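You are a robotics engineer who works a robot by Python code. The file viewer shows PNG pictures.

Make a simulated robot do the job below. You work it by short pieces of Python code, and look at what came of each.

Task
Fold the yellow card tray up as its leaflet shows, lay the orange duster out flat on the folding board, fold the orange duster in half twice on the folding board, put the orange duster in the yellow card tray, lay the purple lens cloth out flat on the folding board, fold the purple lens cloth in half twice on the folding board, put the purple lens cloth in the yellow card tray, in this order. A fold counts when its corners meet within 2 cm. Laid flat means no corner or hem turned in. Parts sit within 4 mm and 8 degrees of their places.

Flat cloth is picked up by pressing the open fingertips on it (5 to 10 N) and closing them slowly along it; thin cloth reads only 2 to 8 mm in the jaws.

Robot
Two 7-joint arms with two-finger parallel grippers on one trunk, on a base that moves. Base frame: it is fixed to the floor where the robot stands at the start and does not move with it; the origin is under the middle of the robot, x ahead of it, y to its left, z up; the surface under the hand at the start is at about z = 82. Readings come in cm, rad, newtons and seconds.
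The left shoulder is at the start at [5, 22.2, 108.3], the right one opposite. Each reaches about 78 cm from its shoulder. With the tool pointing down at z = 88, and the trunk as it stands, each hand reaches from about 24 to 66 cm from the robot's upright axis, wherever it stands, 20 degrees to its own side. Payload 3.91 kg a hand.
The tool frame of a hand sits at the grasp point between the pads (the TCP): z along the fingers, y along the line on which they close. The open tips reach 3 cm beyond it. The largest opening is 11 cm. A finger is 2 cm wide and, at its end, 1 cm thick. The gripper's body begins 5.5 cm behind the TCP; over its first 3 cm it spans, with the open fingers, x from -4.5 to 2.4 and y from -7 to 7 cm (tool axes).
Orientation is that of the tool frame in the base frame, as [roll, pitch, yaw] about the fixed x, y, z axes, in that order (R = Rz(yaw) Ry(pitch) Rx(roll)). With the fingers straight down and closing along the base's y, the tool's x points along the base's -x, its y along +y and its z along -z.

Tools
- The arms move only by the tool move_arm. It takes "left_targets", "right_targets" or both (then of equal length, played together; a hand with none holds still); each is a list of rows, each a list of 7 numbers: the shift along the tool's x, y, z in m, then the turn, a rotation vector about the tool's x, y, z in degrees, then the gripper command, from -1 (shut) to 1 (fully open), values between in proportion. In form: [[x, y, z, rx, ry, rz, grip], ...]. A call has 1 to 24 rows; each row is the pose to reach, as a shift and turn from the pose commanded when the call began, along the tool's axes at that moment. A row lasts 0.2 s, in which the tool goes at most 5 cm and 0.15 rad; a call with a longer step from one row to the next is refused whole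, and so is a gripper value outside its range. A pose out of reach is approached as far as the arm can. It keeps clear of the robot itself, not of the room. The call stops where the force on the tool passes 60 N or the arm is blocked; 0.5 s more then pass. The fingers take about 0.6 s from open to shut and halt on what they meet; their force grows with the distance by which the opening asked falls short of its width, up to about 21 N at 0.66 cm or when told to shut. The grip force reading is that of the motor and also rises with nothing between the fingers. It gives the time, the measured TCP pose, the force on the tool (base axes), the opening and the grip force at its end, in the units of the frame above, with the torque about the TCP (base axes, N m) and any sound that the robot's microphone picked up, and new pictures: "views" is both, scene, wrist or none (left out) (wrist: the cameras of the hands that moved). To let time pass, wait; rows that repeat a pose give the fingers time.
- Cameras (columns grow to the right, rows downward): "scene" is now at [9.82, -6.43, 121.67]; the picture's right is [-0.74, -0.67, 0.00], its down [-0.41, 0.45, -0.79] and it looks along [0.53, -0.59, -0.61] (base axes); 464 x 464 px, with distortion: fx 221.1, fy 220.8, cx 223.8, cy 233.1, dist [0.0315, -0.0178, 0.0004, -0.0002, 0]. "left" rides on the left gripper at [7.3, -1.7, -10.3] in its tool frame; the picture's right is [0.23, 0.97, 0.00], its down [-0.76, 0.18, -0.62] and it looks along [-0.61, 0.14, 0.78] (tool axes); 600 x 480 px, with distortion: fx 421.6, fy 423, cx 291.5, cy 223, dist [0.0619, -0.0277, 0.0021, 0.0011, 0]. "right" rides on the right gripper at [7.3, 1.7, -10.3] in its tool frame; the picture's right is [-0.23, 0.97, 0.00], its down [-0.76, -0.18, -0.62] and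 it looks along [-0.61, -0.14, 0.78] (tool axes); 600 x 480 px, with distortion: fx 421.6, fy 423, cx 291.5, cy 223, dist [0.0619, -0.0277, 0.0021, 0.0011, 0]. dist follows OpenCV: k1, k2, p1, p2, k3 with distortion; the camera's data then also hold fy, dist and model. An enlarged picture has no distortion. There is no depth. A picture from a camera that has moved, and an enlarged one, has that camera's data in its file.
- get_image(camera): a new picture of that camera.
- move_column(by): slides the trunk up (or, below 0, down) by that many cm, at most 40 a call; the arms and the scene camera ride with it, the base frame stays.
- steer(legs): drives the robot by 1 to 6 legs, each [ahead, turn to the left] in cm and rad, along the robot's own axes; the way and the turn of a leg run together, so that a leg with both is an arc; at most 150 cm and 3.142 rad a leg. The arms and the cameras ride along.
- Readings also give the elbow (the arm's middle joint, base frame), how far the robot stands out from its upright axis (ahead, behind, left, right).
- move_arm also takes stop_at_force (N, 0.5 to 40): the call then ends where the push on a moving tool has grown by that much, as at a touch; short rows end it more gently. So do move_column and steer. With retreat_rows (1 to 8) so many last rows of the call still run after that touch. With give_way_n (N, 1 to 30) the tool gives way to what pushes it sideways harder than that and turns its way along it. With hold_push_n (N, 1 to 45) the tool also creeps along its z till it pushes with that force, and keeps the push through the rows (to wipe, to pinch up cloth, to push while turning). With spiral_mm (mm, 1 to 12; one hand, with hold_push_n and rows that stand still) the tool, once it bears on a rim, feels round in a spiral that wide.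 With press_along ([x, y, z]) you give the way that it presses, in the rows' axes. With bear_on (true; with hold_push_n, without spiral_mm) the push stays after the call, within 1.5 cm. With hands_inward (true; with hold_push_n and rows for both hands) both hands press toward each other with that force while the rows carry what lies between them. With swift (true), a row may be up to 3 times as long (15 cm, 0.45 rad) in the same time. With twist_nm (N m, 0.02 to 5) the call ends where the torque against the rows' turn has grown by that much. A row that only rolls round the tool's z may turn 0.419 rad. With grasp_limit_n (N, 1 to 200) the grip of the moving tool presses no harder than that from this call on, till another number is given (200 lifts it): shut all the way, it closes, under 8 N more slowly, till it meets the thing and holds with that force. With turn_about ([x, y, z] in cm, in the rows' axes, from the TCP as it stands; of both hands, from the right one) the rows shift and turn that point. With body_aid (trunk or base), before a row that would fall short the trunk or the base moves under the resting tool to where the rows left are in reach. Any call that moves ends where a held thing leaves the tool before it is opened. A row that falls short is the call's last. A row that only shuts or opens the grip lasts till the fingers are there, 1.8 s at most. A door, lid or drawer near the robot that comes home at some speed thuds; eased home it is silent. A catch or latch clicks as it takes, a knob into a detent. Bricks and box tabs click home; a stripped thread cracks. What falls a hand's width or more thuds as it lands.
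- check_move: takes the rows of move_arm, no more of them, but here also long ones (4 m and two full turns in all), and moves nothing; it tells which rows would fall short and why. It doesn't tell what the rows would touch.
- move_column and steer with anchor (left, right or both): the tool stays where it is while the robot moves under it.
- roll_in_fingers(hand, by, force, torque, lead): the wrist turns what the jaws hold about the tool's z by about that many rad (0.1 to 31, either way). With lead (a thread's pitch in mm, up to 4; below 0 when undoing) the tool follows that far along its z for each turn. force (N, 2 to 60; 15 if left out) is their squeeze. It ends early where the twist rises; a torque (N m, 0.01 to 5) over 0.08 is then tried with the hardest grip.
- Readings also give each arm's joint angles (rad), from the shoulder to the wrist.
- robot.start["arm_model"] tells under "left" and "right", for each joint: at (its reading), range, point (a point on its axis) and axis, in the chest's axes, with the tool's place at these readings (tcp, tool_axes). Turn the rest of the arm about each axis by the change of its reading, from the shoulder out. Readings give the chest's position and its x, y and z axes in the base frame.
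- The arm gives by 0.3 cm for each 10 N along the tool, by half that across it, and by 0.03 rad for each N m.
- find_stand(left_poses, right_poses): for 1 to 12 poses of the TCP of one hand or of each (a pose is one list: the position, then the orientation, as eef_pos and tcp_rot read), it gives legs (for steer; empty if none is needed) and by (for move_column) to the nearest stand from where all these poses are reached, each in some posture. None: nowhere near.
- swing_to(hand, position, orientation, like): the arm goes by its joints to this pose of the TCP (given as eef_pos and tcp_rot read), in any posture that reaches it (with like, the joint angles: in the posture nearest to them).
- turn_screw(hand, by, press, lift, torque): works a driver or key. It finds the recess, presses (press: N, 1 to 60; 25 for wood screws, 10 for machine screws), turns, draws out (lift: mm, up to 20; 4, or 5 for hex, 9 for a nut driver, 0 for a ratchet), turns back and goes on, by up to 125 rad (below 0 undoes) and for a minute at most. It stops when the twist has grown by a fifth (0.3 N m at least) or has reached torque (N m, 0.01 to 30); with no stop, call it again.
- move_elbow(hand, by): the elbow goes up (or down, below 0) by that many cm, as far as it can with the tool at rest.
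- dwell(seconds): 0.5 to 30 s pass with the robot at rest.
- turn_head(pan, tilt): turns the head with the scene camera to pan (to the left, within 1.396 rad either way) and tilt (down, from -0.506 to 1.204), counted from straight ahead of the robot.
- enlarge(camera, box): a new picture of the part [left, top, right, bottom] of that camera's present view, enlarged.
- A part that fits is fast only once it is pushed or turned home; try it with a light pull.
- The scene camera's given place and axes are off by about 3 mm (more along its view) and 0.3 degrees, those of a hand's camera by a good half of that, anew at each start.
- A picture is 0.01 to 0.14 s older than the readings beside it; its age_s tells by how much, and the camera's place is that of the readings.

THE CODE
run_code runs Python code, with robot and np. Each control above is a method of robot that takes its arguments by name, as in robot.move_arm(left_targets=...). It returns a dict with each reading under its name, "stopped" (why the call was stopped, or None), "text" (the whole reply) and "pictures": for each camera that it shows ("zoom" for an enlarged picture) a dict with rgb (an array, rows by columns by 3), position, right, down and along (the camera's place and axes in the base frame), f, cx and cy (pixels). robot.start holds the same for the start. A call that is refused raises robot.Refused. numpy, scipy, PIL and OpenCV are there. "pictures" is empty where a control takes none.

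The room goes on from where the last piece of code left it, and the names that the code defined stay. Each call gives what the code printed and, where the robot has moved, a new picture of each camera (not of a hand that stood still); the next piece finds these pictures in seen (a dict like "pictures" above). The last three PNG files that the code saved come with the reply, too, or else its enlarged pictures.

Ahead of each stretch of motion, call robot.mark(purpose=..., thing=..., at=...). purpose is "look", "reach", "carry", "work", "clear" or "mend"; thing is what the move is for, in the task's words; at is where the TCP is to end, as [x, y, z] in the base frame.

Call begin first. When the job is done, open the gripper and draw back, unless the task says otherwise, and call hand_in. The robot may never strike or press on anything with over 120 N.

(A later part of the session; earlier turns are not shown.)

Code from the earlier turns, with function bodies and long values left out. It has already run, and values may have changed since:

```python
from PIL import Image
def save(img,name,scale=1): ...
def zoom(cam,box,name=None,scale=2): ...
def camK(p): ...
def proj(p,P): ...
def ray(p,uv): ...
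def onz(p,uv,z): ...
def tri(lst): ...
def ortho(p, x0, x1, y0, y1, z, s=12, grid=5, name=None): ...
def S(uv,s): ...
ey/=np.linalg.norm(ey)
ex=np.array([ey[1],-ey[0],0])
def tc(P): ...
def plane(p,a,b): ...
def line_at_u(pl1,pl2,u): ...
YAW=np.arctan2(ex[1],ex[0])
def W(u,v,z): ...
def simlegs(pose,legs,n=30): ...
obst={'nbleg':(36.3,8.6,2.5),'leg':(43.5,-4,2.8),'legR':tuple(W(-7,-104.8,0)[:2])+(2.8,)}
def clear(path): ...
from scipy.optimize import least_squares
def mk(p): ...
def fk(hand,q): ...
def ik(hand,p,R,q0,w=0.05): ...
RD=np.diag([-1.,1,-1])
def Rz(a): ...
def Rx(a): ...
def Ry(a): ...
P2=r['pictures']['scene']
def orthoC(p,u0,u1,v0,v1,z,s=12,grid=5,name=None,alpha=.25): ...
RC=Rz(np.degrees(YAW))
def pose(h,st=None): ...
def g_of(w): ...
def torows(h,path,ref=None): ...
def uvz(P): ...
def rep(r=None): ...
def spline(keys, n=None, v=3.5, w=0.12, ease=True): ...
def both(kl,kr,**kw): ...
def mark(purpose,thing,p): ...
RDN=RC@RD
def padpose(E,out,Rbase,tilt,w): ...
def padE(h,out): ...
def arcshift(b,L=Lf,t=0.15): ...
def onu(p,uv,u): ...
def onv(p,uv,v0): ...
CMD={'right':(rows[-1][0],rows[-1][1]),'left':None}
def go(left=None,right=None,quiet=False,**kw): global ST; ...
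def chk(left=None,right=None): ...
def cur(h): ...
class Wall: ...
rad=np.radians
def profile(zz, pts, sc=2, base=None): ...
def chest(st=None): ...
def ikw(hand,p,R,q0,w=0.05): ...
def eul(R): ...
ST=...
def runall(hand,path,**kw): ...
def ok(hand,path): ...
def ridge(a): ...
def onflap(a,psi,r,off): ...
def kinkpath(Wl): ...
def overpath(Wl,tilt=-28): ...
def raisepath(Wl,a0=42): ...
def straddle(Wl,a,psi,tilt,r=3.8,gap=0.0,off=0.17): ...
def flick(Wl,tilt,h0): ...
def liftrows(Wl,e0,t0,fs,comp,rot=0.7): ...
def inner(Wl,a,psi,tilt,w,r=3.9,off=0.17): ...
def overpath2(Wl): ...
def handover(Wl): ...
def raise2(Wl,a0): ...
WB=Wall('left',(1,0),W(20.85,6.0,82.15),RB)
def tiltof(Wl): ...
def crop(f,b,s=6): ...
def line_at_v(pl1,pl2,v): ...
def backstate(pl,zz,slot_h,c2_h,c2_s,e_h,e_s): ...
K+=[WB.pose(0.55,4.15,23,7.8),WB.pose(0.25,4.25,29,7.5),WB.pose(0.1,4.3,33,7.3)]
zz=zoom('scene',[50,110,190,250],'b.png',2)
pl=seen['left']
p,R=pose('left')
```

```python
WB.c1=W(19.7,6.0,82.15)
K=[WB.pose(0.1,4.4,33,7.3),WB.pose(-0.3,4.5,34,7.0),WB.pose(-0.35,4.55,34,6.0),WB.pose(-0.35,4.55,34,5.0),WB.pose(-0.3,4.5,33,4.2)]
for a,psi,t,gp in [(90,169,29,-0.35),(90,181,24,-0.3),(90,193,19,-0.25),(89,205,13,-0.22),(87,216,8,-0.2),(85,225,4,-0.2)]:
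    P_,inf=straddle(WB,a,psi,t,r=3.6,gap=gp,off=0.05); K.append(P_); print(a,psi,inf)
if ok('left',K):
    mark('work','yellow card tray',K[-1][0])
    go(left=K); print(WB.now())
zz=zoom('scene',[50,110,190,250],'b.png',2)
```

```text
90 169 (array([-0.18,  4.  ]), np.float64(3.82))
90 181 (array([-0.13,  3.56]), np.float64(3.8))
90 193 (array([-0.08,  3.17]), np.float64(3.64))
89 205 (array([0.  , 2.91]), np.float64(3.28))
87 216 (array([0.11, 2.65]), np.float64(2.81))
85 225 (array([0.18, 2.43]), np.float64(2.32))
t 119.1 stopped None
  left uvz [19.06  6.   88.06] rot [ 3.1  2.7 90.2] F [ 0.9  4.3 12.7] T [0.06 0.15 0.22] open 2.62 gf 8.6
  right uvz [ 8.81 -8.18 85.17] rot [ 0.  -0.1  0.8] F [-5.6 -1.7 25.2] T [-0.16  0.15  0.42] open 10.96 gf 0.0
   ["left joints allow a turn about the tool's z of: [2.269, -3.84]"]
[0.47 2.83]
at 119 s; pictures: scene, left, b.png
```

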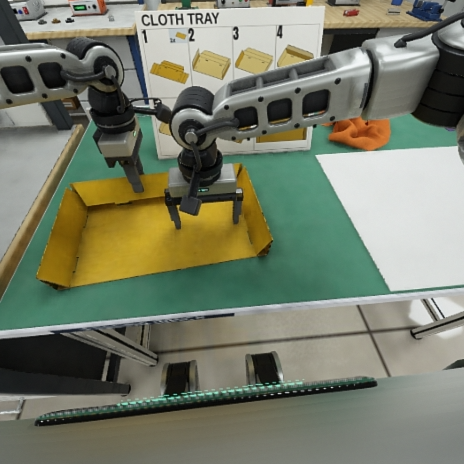

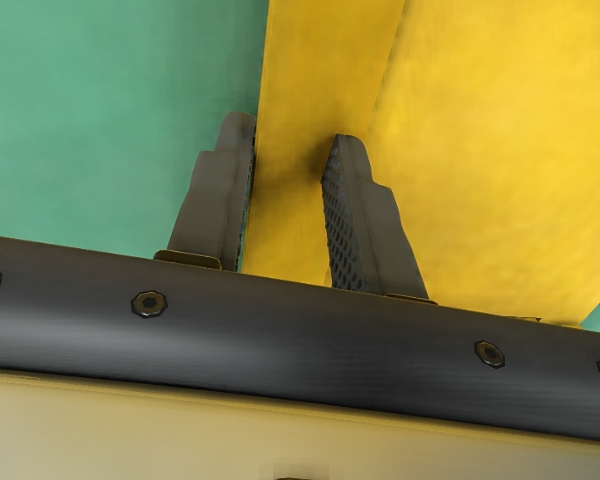

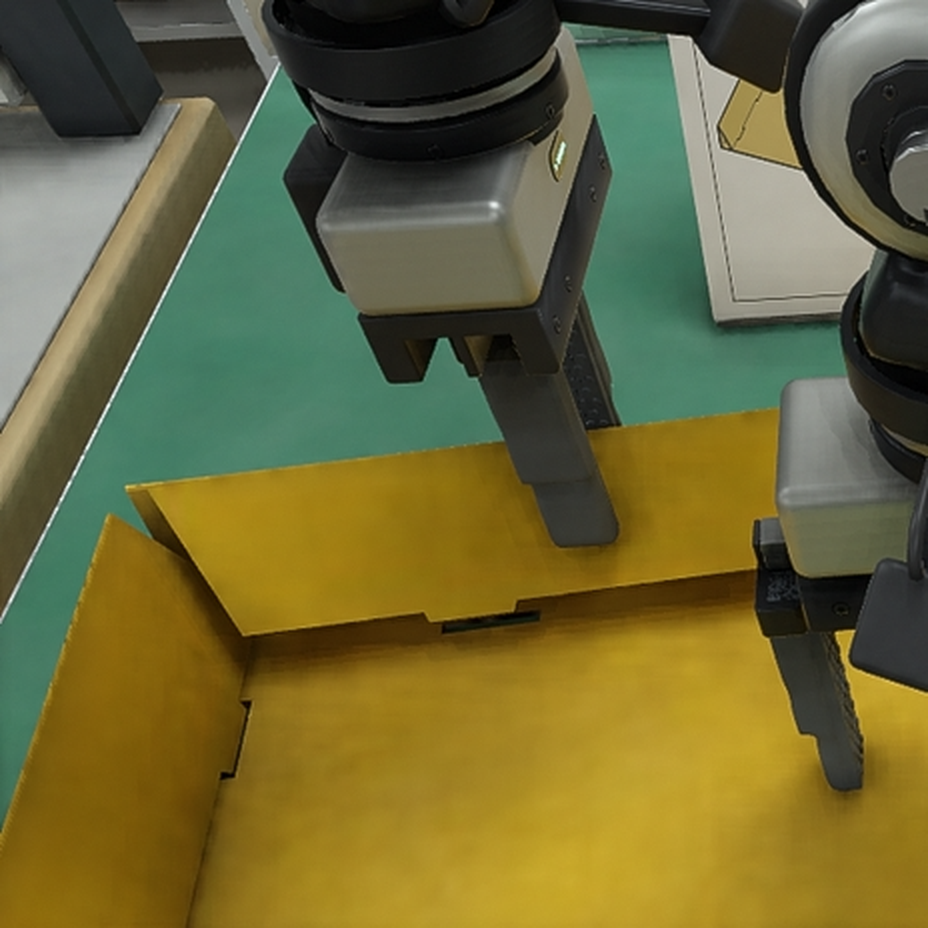

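```python
pl=seen['left']; sc=seen['scene']
s1=tc(onz(zz,S((443,628),2),82.25)[0]); s2=tc(onz(zz,S((540,617),2),82.25)[0]); print('slot',s1,s2)
print('near edge',tc(onz(sc,(72,287),82.25)[0]),tc(onz(sc,(256,256),82.25)[0]))
backstate(pl,zz,[],[(270,5),(242,268)],[(150,485),(775,409)],[(406,5),(370,130)],[(245,636),(755,570)])
p,R=pose('left'); print('inner tip',uvz(p+3*R[:,2]+R[:,1]*np.sign(-R[:,1]@ex)*ST['left_opening']/2),'outer',uvz(padE('left',(1,0))),tiltof(WB))
orthoC(sc,-6,30,-24,24,82.25,s=18,grid=2,name='a.png');
```

```text
slot [16.25 11.13] [16.44  7.9 ]
near edge [-2.95 15.4 ] [ -0.09 -17.71]
c2 [20.17  6.   86.92]
edge [15.77  6.   83.91]
inner tip [17.56  6.   85.15] outer [20.17  6.02 84.98] (np.float64(3.7), np.float64(0.27))
at 119 s; pictures: a.png
```

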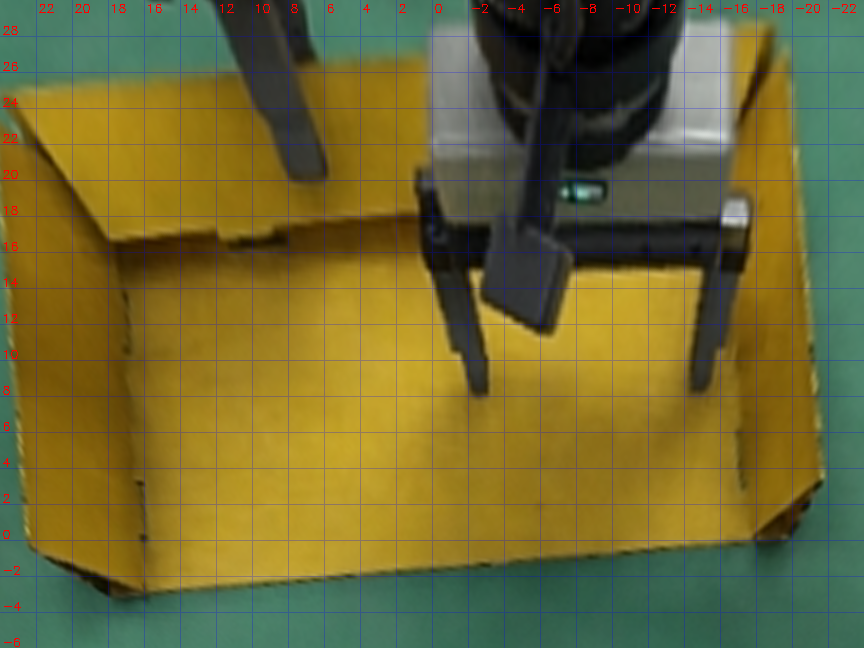

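```python
ty=4.9
WB=Wall('left',(np.cos(rad(ty)),np.sin(rad(ty))),W(18.82,5.9,82.15),RC@Rz(90+ty)@RD)
WB0=Wall('left',(np.cos(rad(2.5)),np.sin(rad(2.5))),W(18.82,5.9,82.15),RC@Rz(92.5)@RD)
print(WB.now())
K=[]
for Wl,a,psi in [(WB0,76,222),(WB,77,228),(WB,79,233),(WB,81,237),(WB,83,240),(WB,85,243)]:
    Ei=onflap(a,psi,3.3,0.0); so=ridge(a)[0]+0.0
    K.append(Wl.pose(so,Ei[1]-0.1,1,so-Ei[0])); print(a,psi,round(so,2),Ei.round(2),round(so-Ei[0],2))
if ok('left',K):
    mark('work','yellow card tray',K[-1][0])
    go(left=K); print(WB.now())
zz=zoom('scene',[60,150,170,240],'b.png',2)
```

```text
[1.36 2.83]
76 222 1.24 [-1.21  2.76] 2.45
77 228 1.15 [-1.06  2.54] 2.21
79 233 0.98 [-1.01  2.39] 1.99
81 237 0.8 [-1.    2.29] 1.8
83 240 0.62 [-1.03  2.22] 1.65
85 243 0.45 [-1.05  2.16] 1.5
t 120.4 stopped None
  left uvz [18.69  5.86 87.85] rot [ 1.   0.6 95. ] F [ 1.6  4.8 13.8] T [ 0.15  0.19 -0.06] open 1.68 gf 8.4
  right uvz [ 8.81 -8.18 85.17] rot [ 0.  -0.1  0.8] F [-5.1 -2.7 24.1] T [-0.19  0.15  0.41] open 10.96 gf 0.0
   ["left joints allow a turn about the tool's z of: [2.269, -3.84]"]
[0.66 2.69]
at 120 s; pictures: scene, left, b.png
```

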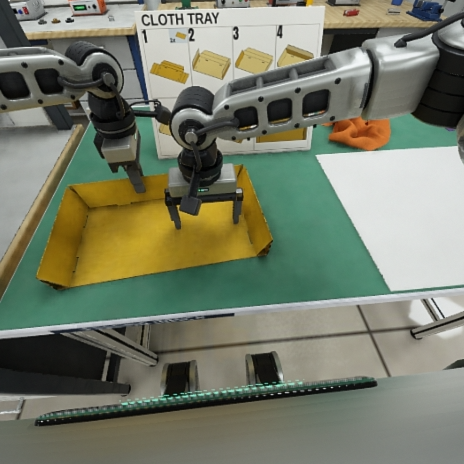

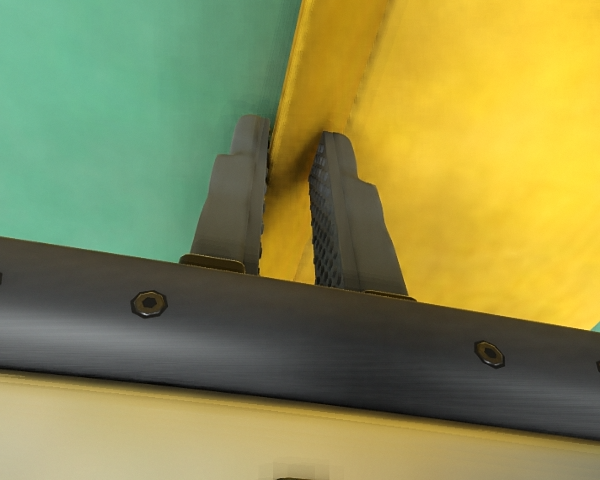

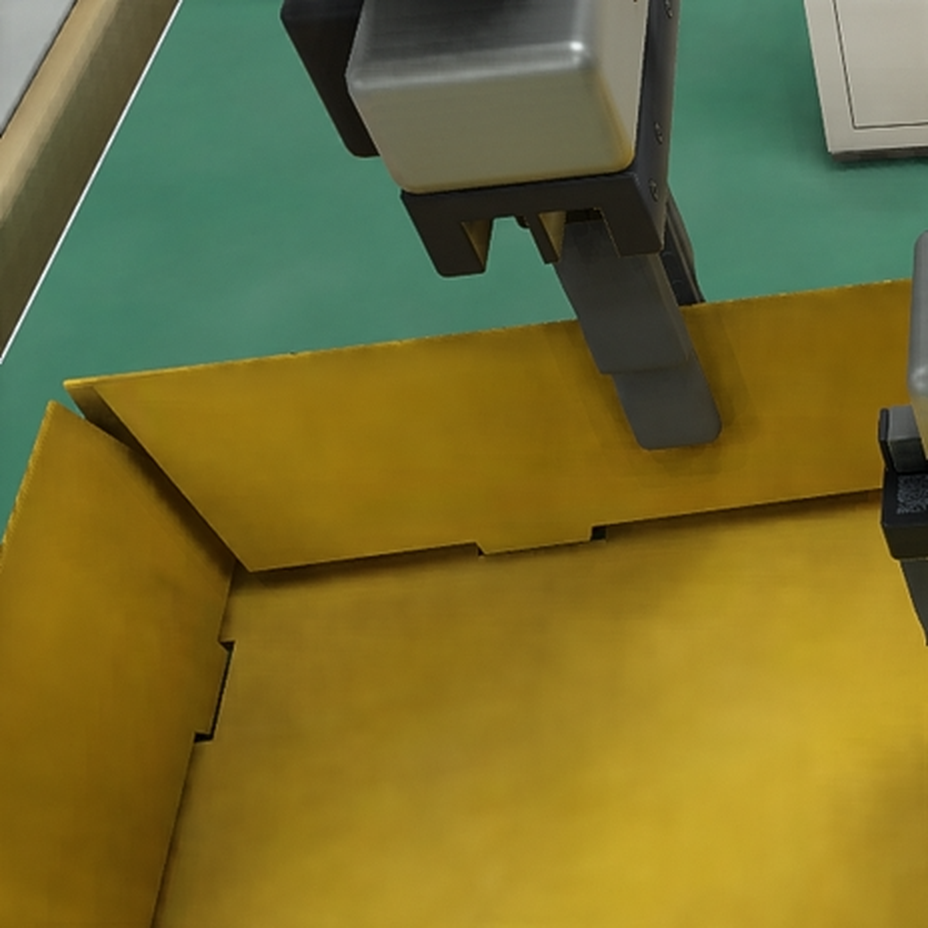

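```python
K=[WB.pose(0.5,2.15,1,1.25),WB.pose(0.5,2.2,1,1.08),WB.pose(0.35,2.15,0.5,1.0),WB.pose(0.2,2.1,0,1.0)]
mark('work','yellow card tray',K[-1][0])
go(left=K); print(WB.now())
zz=zoom('scene',[60,150,170,240],'b.png',2)
```

```text
t 121.7 stopped None
  left uvz [18.62  5.94 87.78] rot [ 0.4 -0.2 95.1] F [ 3.3  1.7 11. ] T [ 0.17  0.4  -0.07] open 1.42 gf 11.6
  right uvz [ 8.81 -8.18 85.17] rot [0.  0.  0.8] F [-4.7 -1.3 24. ] T [-0.17  0.17  0.43] open 10.96 gf 0.1
   ["left joints allow a turn about the tool's z of: [2.443, -3.665]", 'heard: click, click']
[0.51 2.63]
at 122 s; pictures: scene, b.png
```

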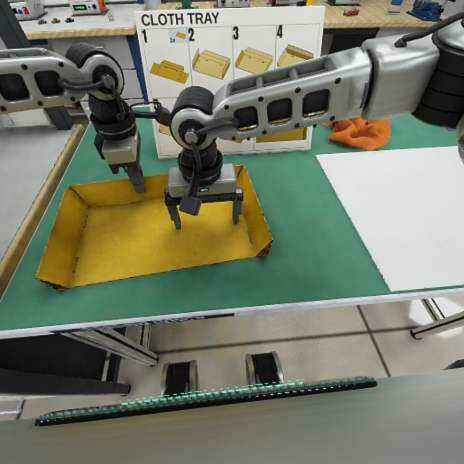

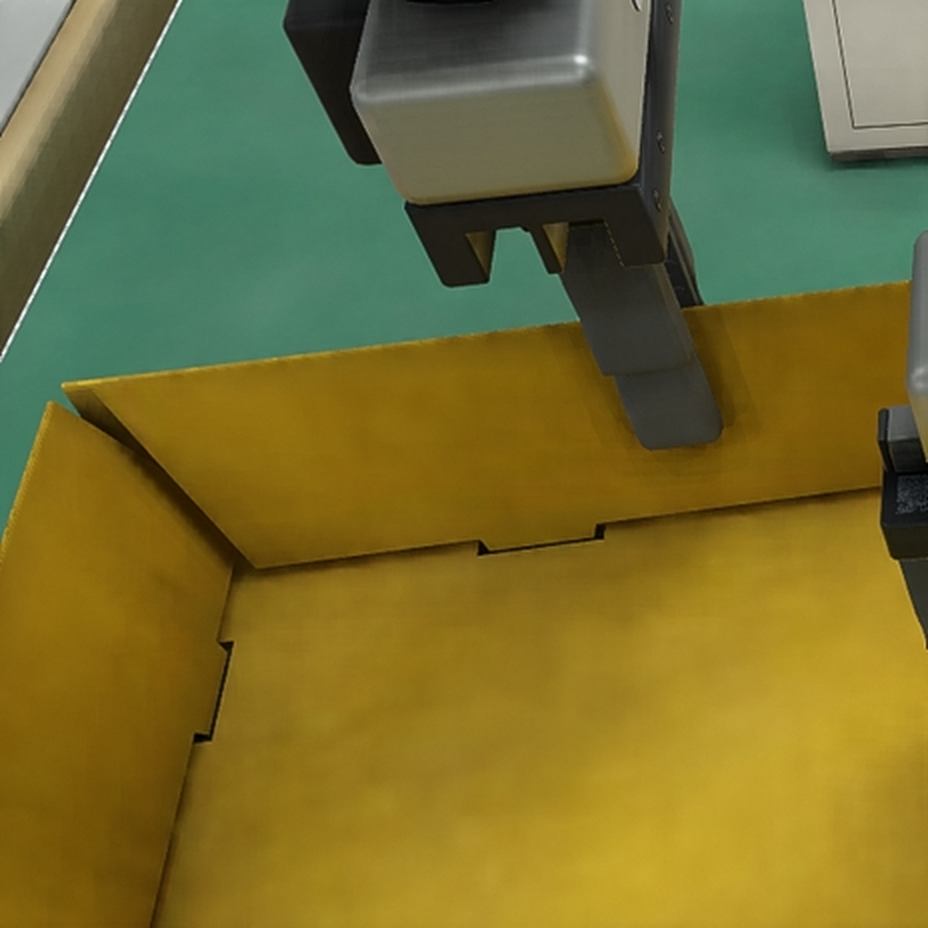

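```python
CMD['right']=None
kl=[cur('left'),WB.pose(1.2,3.6,0,3.2),WB.pose(1.6,8.0,0,5.0),(W(10,13,98),RC@Rz(45)@RD,g_of(8)),(W(0,16,103),RC@Rz(8)@RD,g_of(8))]
p,R=pose('right')
kr=[cur('right'),(p+[0,0,4],R,1),(W(7,-14,97),RDN,g_of(9)),(W(0,-33,104),RDN,g_of(8))]
L,Rr=both(kl,kr,v=3.2,w=0.13); print(len(L))
if ok('left',L) and ok('right',Rr):
    mark('clear','yellow card tray',L[-1][0])
    go(L,Rr)
zT=zoom('scene',[25,140,285,310],'a.png',2)
zO=zoom('scene',[305,90,405,165],'b.png',2)
```

```text
18
t 126.5 stopped None
  left uvz [  0.16  15.91 102.87] rot [-0.1 -0.1  7.9] F [ 0.5 -0.1  0.1] T [ 0.02  0.   -0.01] open 8.03 gf 0.1
  right uvz [ -0.24 -33.06 102.97] rot [ 0.   0.1 -0.8] F [-0.  -0.4  0.2] T [-0.04  0.01  0.01] open 8.0 gf 0.3
   ["left joints allow a turn about the tool's z of: [1.047, -5.061]", "right joints allow a turn about the tool's z of: [5.061, -1.047]"]
at 127 s; pictures: scene, right, left, a.png, b.png
```

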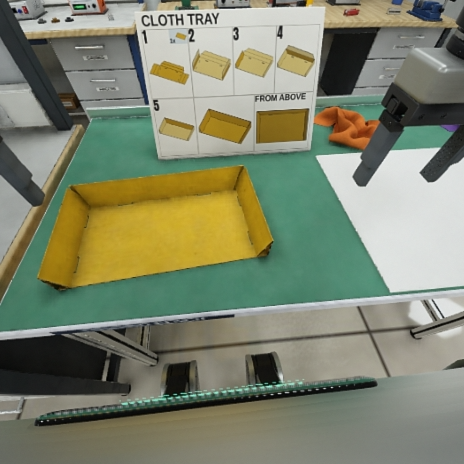

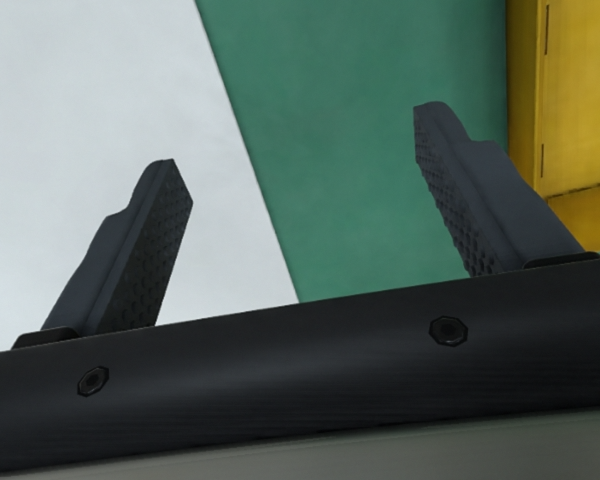

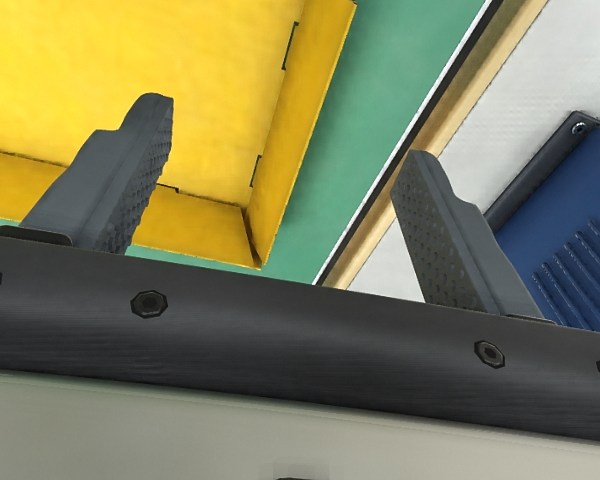

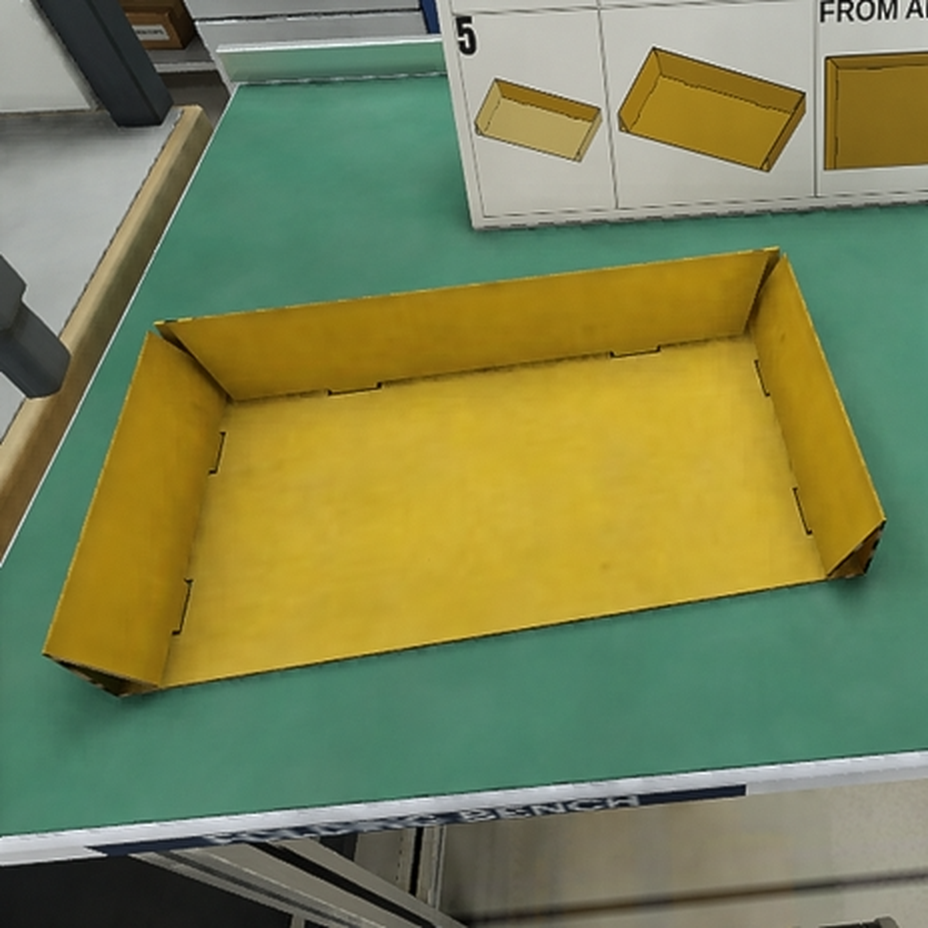

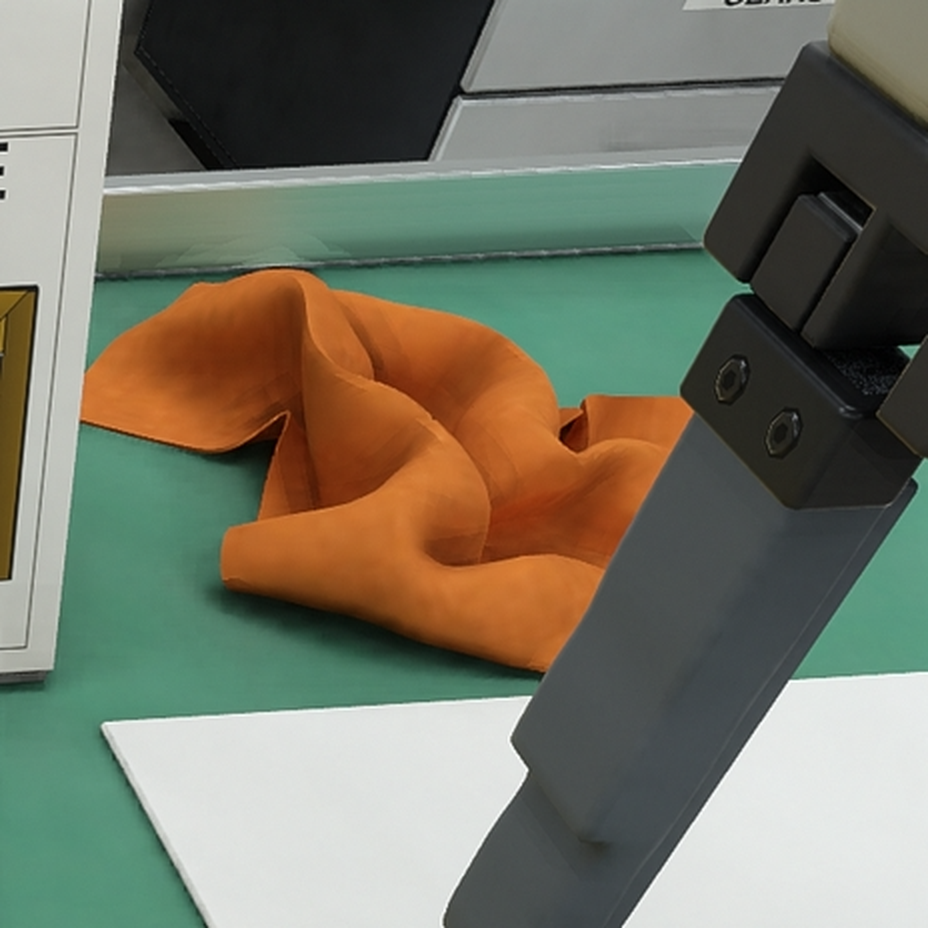

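```python
zA=zoom('scene',[30,165,110,300],'a.png',2)
zB=zoom('scene',[205,150,290,270],'b.png',2)
zC=zoom('left',[190,160,330,280],'c.png',1.5)
```

```text
at 127 s; pictures: a.png, b.png, c.png
```

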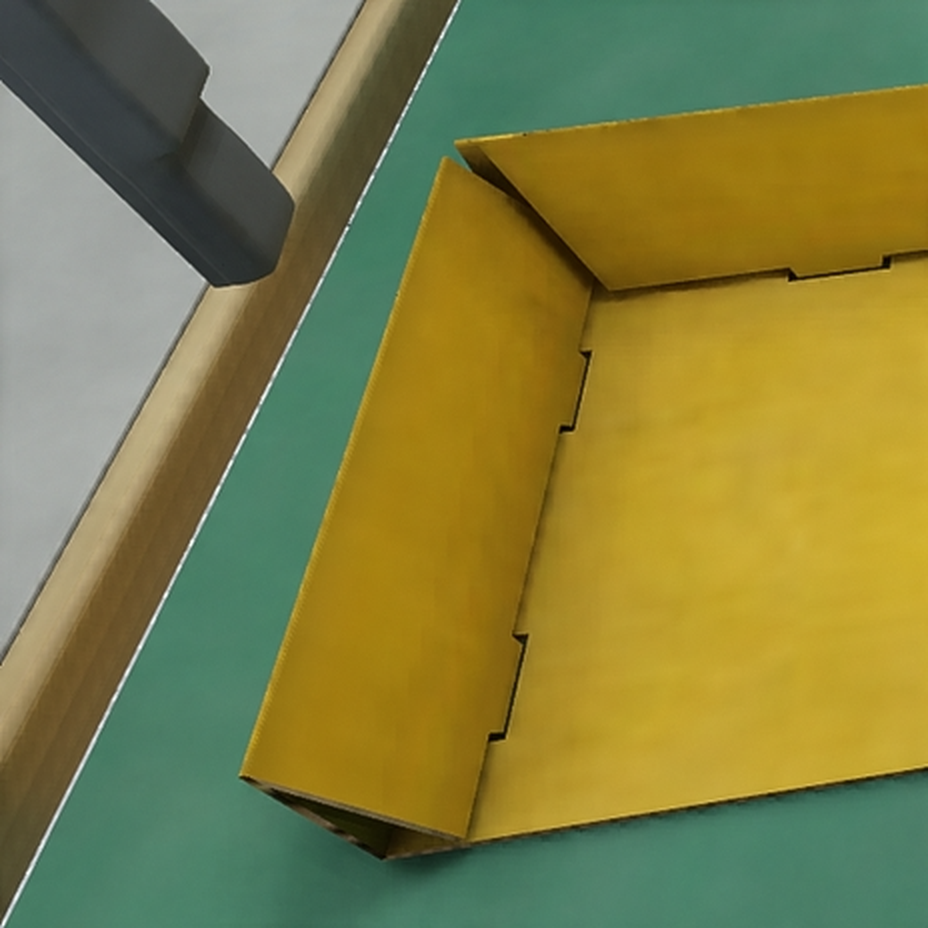

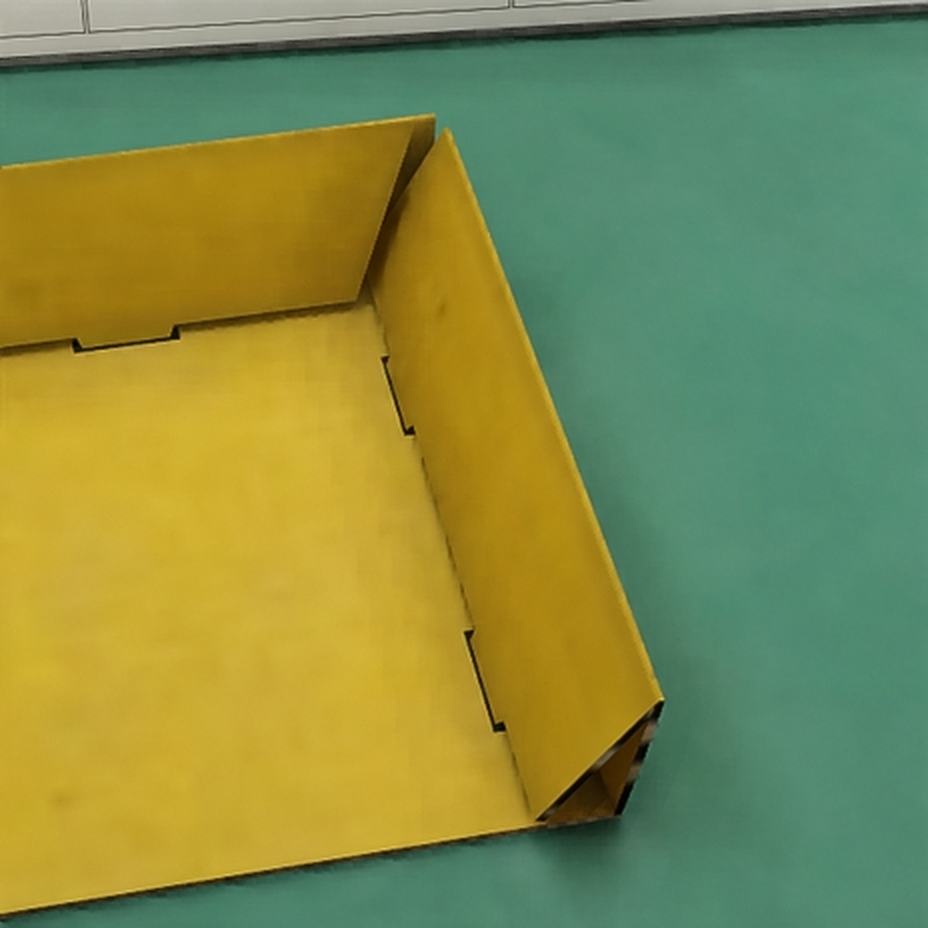

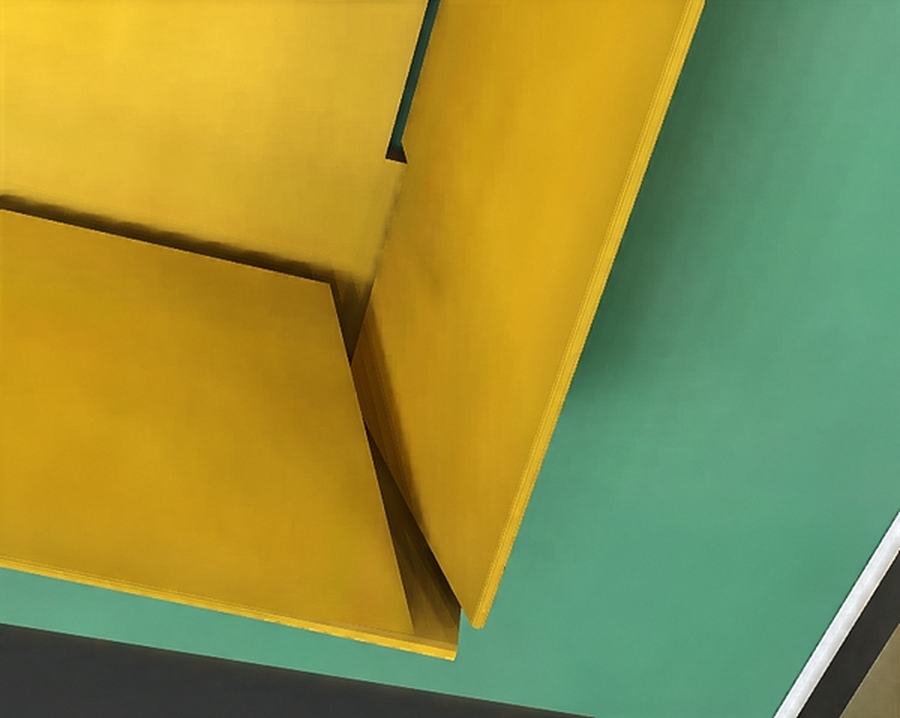

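```python
FL=onz(zA,S((383,858),2),82.05)[0]; FR=onz(zB,S((622,819),2),82.05)[0]
ty_=(FL-FR)/np.linalg.norm(FL-FR); tx_=np.array([ty_[1],-ty_[0],0]); TO=(FL+FR)/2
def tt(P): return np.round([(P-TO)@tx_,(P-TO)@ty_,P[2]],2)
print('width',np.linalg.norm(FL-FR).round(2),'centre near',uvz(TO),'yaw',np.degrees(np.arctan2(tx_@ey,tx_@ex)).round(1))
def onpl(p,uv,n,P0):
    c,v=ray(p,uv); return c+v[0]*((P0-c)@n/(v[0]@n))
print('ridge near L',tt(onpl(zA,S((240,777),2),tx_,TO)),'near R',tt(onpl(zB,S((663,701),2),tx_,TO)))
for n,p_,q in [('side far L',zA,(444,156)),('back L',zA,(455,142)),('side far R',zB,(447,128)),('back R',zB,(435,114))]: print(n,tt(onz(p_,S(q,2),87.25)[0]))
for n,q in [('side far L',(482,628)),('back L',(455,659))]: print(n,tt(onz(zC,S(q,1.5),87.25)[0]))
print('back slot inner edge',tt(onz(zA,S((838,275),2),82.25)[0]),tt(onz(zB,S((127,346),2),82.25)[0]))
```

```text
width 38.12 centre near [-1.42 -1.09 82.05] yaw 4.5
ridge near L [ 0.   19.29 87.07] near R [ -0.   -19.13  87.37]
side far L [20.56 19.15 87.25]
back L [21.16 18.95 87.25]
side far R [ 20.82 -19.1   87.25]
back R [ 21.52 -18.91  87.25]
side far L [20.46 19.71 87.25]
back L [21.17 19.5  87.25]
back slot inner edge [18.48  9.09 82.25] [18.6  -8.91 82.25]
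at 127 s; pictures: none, as the robot has not moved
```

```python
st=tuple(ST['robot x, y, heading']); print(st, ST['stands out'])
for i,(u_,v_) in enumerate([(-20,30),(-20,40),(-23,50),(-23,60)]): obst['nb%d'%i]=tuple(W(u_,v_,0)[:2])+(1.0,)
goal=W(-30,-70,0)
def mk(p,b=-12,t1=-0.45): return [[b,t1],[3,p[0]],[p[1],0],[16,p[2]]]
s=least_squares(lambda p:(simlegs(st,mk(p))[-1]-[goal[0],goal[1],YAW])*[1,1,30],[-1.1,45,1.5])
legs=[[float(a),float(b)] for a,b in mk(s.x)]; path=simlegs(st,legs); print(legs,clear(path))
print([tuple(tc(np.array([x,y,0]))) for x,y,h in path[::15]])
```

```text
(9.55, -28.17, -0.228) [36.5, 29.3, 54.8, 54.6]
[[-12.0, -0.45], [3.0, -1.08506145384212], [51.52204355478005, 0.0], [16.0, 1.536101099142246]] {'nbleg': np.float64(8.7), 'leg': np.float64(4.1), 'legR': np.float64(4.8), 'nb0': np.float64(4.4), 'nb1': np.float64(13.1), 'nb2': np.float64(21.0), 'nb3': np.float64(30.5)}
[(np.float64(-32.16), np.float64(-8.73)), (np.float64(-38.11), np.float64(-8.05)), (np.float64(-43.76), np.float64(-6.06)), (np.float64(-42.64), np.float64(-7.04)), (np.float64(-42.2), np.float64(-8.45)), (np.float64(-41.3), np.float64(-34.2)), (np.float64(-40.41), np.float64(-59.94)), (np.float64(-37.24), np.float64(-67.08)), (np.float64(-30.0), np.float64(-70.0))]
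at 127 s; pictures: none, as the robot has not moved
```

```python
mark('reach','orange duster',W(2,-45,103))
ST=robot.steer(legs=legs); CMD={'left':None,'right':None}
rep(); x,y,h=ST['robot x, y, heading']; print(tc(np.array([x,y,0])),np.degrees(h-YAW))
ST=robot.turn_head(pan=0.0,tilt=0.8)
P3=ST['pictures']['scene']; save(P3['rgb'],'a.png',2)
```

```text
t 137.3 stopped None
  left uvz [  2.26 -45.2  102.86] rot [0.  0.1 8. ] F [-0.4  0.2  0.1] T [-0.02  0.01  0.  ] open 8.03 gf 0.0
  right uvz [  2.12 -94.13 102.95] rot [ 0.   0.1 -0.7] F [-0.8  0.3  0.2] T [ 0.   -0.02  0.  ] open 8.0 gf 0.0
[-29.19 -69.9 ] 0.16961583016392784
at 138 s; pictures: scene, right, left, a.png
```

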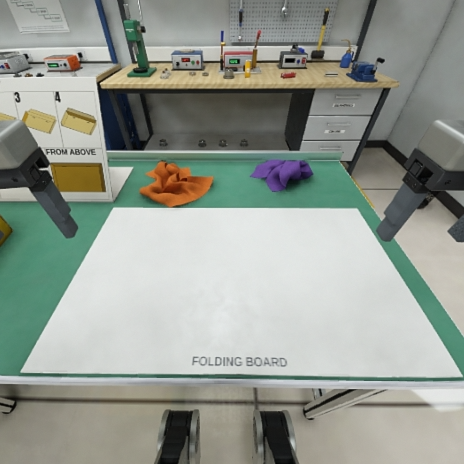

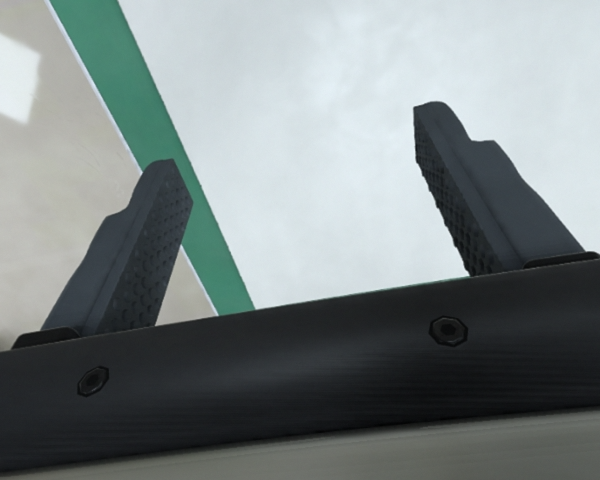

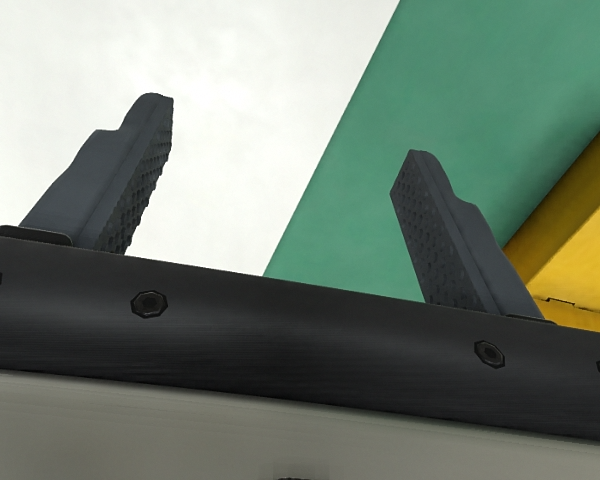

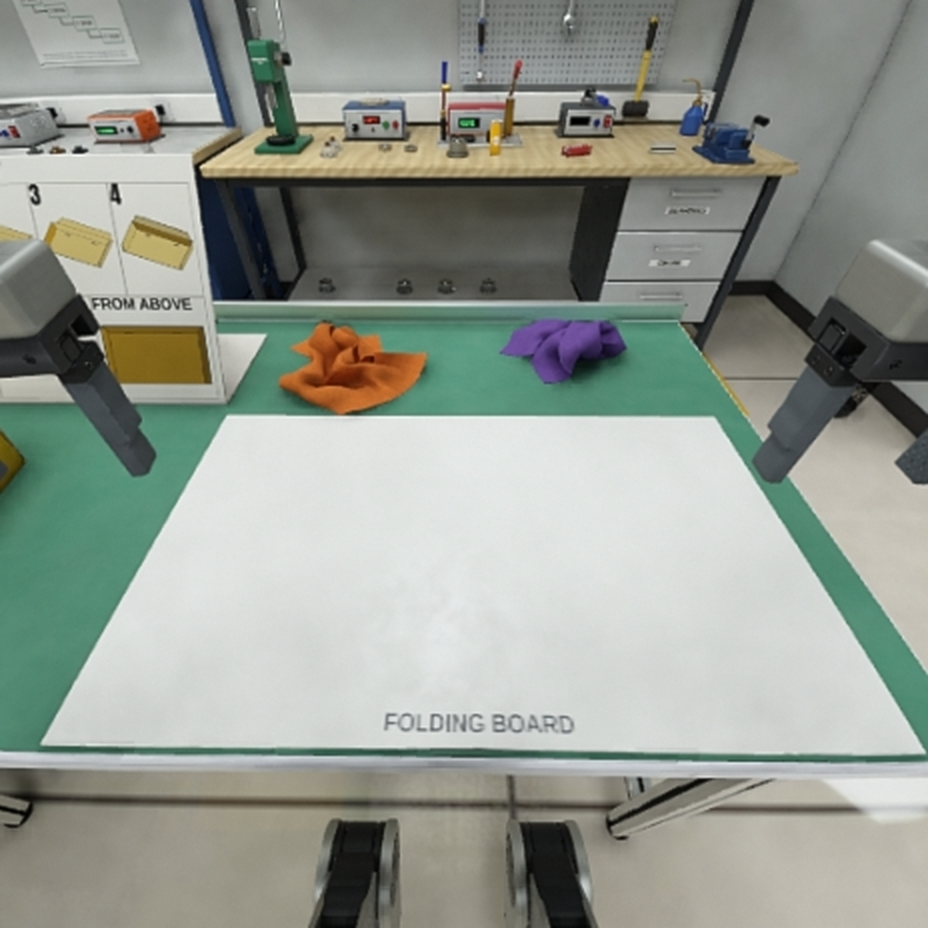

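```python
zO=zoom('scene',[135,140,217,222],'a.png',2)
zP=zoom('scene',[245,135,320,210],'b.png',2)
zW=zoom('scene',[125,130,330,230])
orthoC(zW,24,60,-104,-38,82.1,s=15,grid=5,name='c.png');
for n,q in dict(nl=(42,744),nr=(924,753),fr=(715,417),fl=(227,415)).items(): print('board',n,tc(onz(P3,S(q,2),82.3)[0]))
```

```text
board nl [ -8.91 -39.56]
board nr [  -9.56 -105.2 ]
board fr [  29.4  -105.84]
board fl [ 29.79 -39.87]
at 138 s; pictures: a.png, b.png, c.png
```

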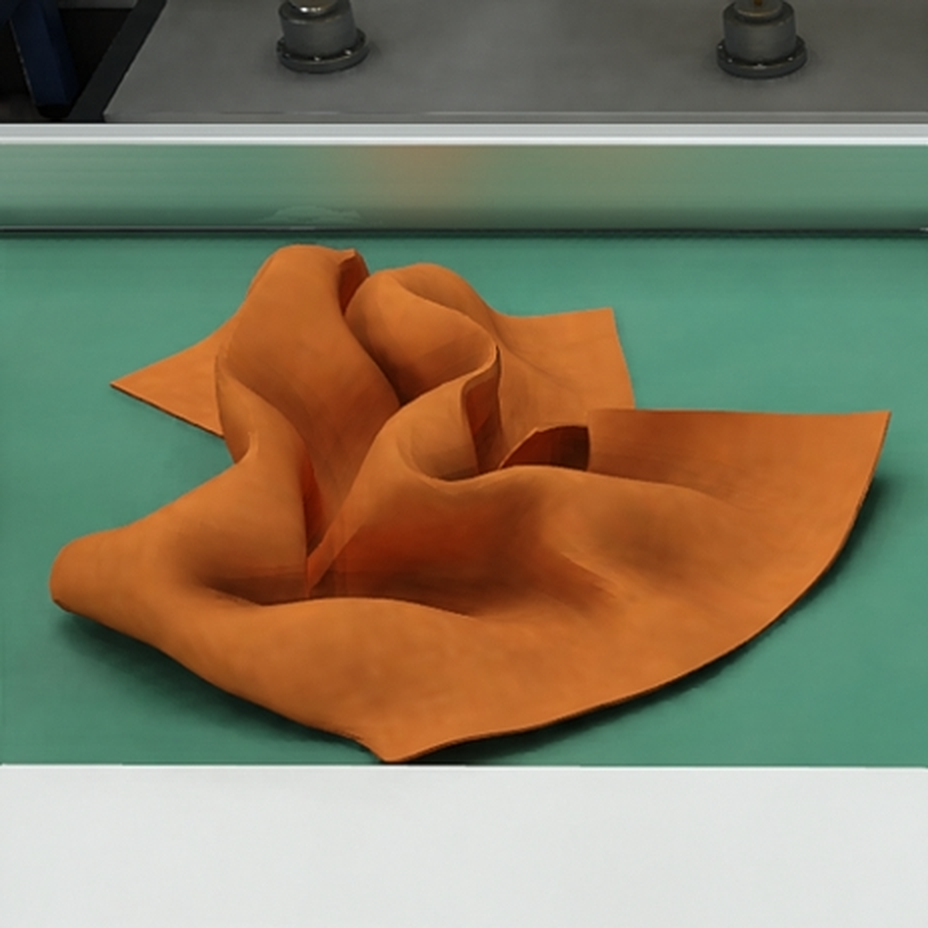

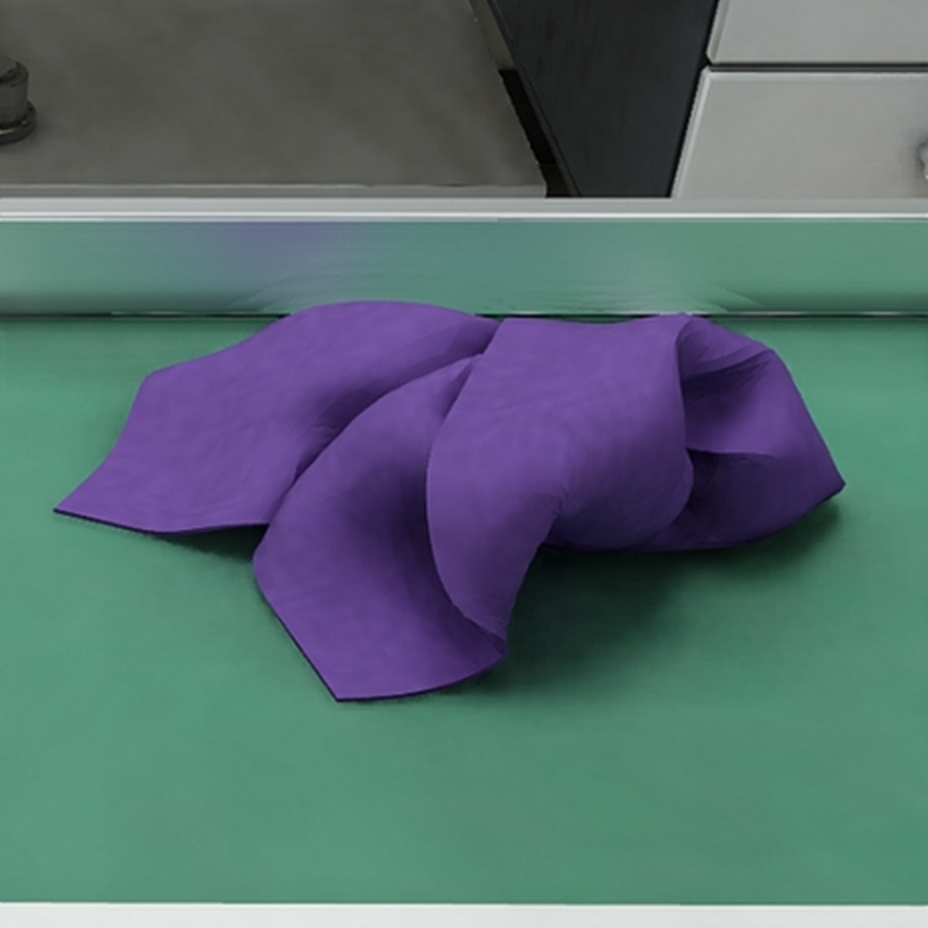

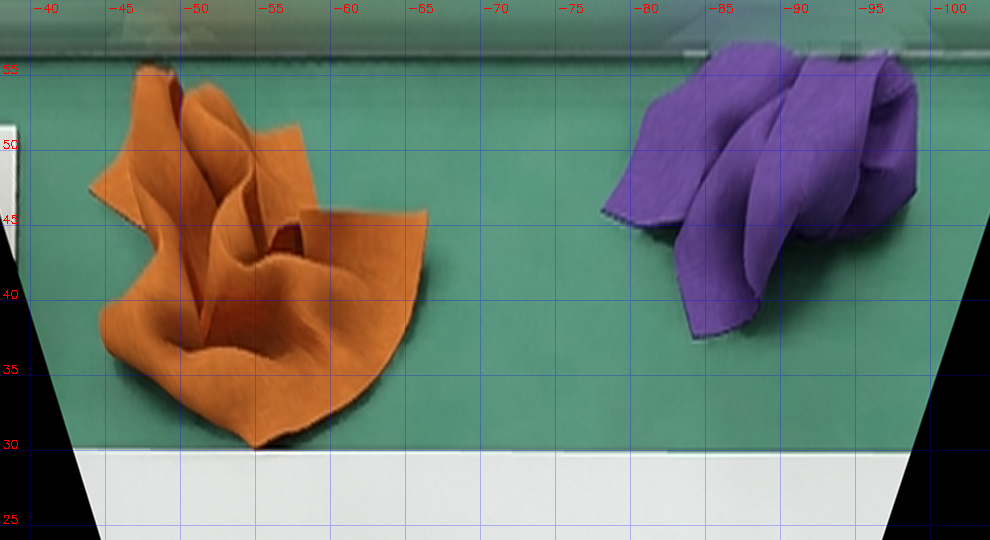

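```python
save(np.hstack([np.array(Image.fromarray(P2['rgb'][95:160,305:400]).resize((760,520),Image.BICUBIC))]),'a.png')
save(np.hstack([np.array(Image.fromarray(P2['rgb'][85:150,400:464]).resize((512,520),Image.BICUBIC))]),'b.png')
for z in (82.2,83,84,85): print(z,'C',tc(onz(zO,S((889,411),2),z)[0]),tc(onz(P2,(390.3,118.3),z)[0]),'D',tc(onz(zO,S((387,760),2),z)[0]),tc(onz(P2,(369,149.5),z)[0]))
```

```text
82.2 C [ 45.63 -66.56] [ 46.02 -70.11] D [ 30.   -54.96] [ 30.54 -55.3 ]
83 C [ 44.33 -66.63] [ 44.59 -68.81] D [ 29.02 -55.27] [ 29.44 -54.31]
84 C [ 42.7  -66.72] [ 42.8  -67.17] D [ 27.79 -55.66] [ 28.07 -53.08]
85 C [ 41.06 -66.81] [ 41.   -65.53] D [ 26.56 -56.05] [ 26.69 -51.84]
at 138 s; pictures: a.png, b.png
```

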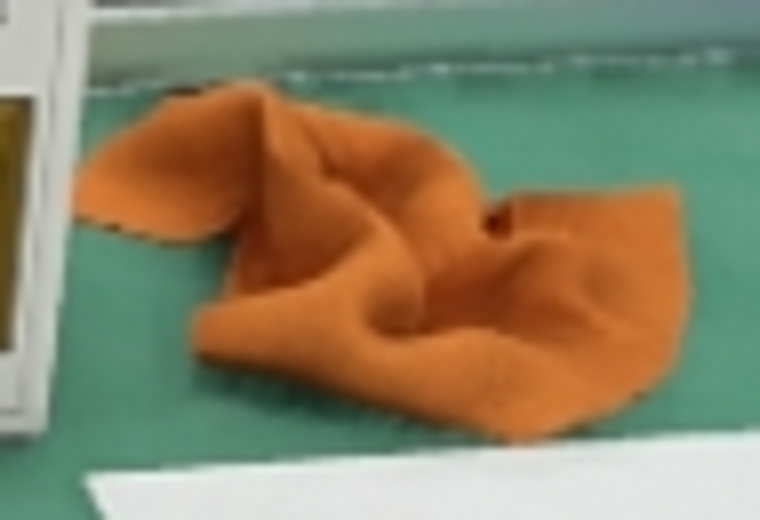

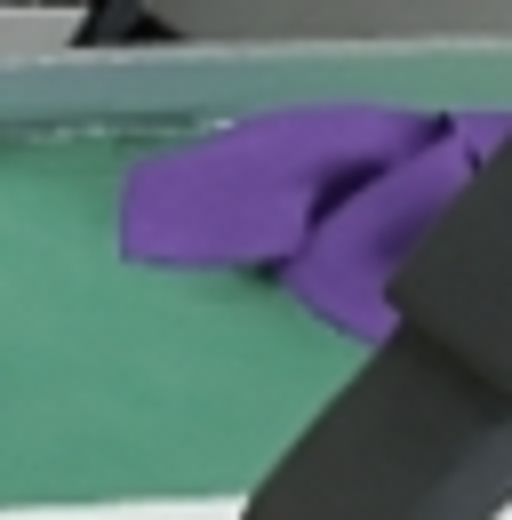

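```python
def Rtool(yaw=0,fwd=0,side=0):
    # fingers down; fwd: tips lean away from the robot (deg); side: tips lean to the left; yaw about the tool's own axis first
    return RC@Rx(side)@Ry(-fwd)@Rz(yaw)@RD
def tip(u,v,z,R,w): return (W(u,v,z)-3*R[:,2],R,g_of(w))
def tipnow(h):
    p,R=pose(h); return uvz(p+3*R[:,2])
def Rdir(az,tilt,yaw=0):
    # tips lean by tilt toward azimuth az (deg from +u, to the left); closing axis level and square to az when yaw=0
    return RC@Rz(az)@Ry(-tilt)@Rz(yaw)@RD
for az,t in [(10,35),(15,40),(15,45),(0,45)]:
    T=tip(41.3,-65.8,82.8,Rdir(az,t),5.5)
    q,e=ikw('right',T[0],T[1],ST['right_joint angles']); print(az,t,q.round(2),round(e,2))
    print(robot.check_move(right_targets=torows('right',[T]))['text'])
```

```text
10 35 [ 1.45 -0.36 -1.92  0.14 -1.52  0.84 -2.71] 0.22
right hand would fall short: row 1 (row 1: the arm is stretched; short by 0.4 cm and 0.0 rad; the last pose is in reach with the trunk moved by -5.0 cm; with body_aid the robot looks for a place from which the rows are in reach)
15 40 [ 1.5  -0.15 -1.91  0.56 -1.74  0.73 -2.49] 0.0
every row is in reach
15 45 [ 1.5  -0.08 -1.93  0.72 -1.94  0.66 -2.27] 0.0
every row is in reach
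0 45 [ 1.5  -0.24 -2.03  0.54 -1.95  0.8  -2.  ] 0.0
every row is in reach
at 138 s; pictures: scene
```

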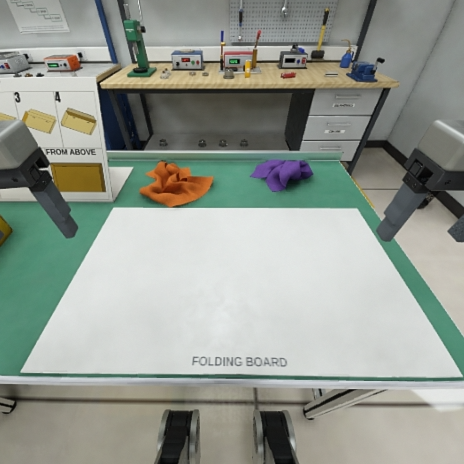

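```python
T1=tip(27,-67.5,93,Rdir(12,8),6.5)
K=spline([cur('right'),T1],v=3.5)
if ok('right',K):
    mark('reach','orange duster',T1[0])
    go(right=K)
pr=seen_r=robot.get_image(camera='right')['pictures']['right']
save(pr['rgb'][::-1,::-1],'a.png',1.6)
```

```text
t 141.8 stopped None
  left uvz [  2.28 -45.2  102.85] rot [0.  0.1 8. ] F [ 0.1 -0.9 -0.4] T [ 0.01 -0.03  0.01] open 8.03 gf 0.0
  right uvz [ 26.64 -67.71  96.11] rot [ 0.7 -7.7 11.8] F [-1.  -0.3  0.5] T [ 0.01 -0.02  0.01] open 6.5 gf 0.0
   ["right joints allow a turn about the tool's z of: [5.411, -0.524]"]
at 142 s; pictures: scene, right, a.png
```

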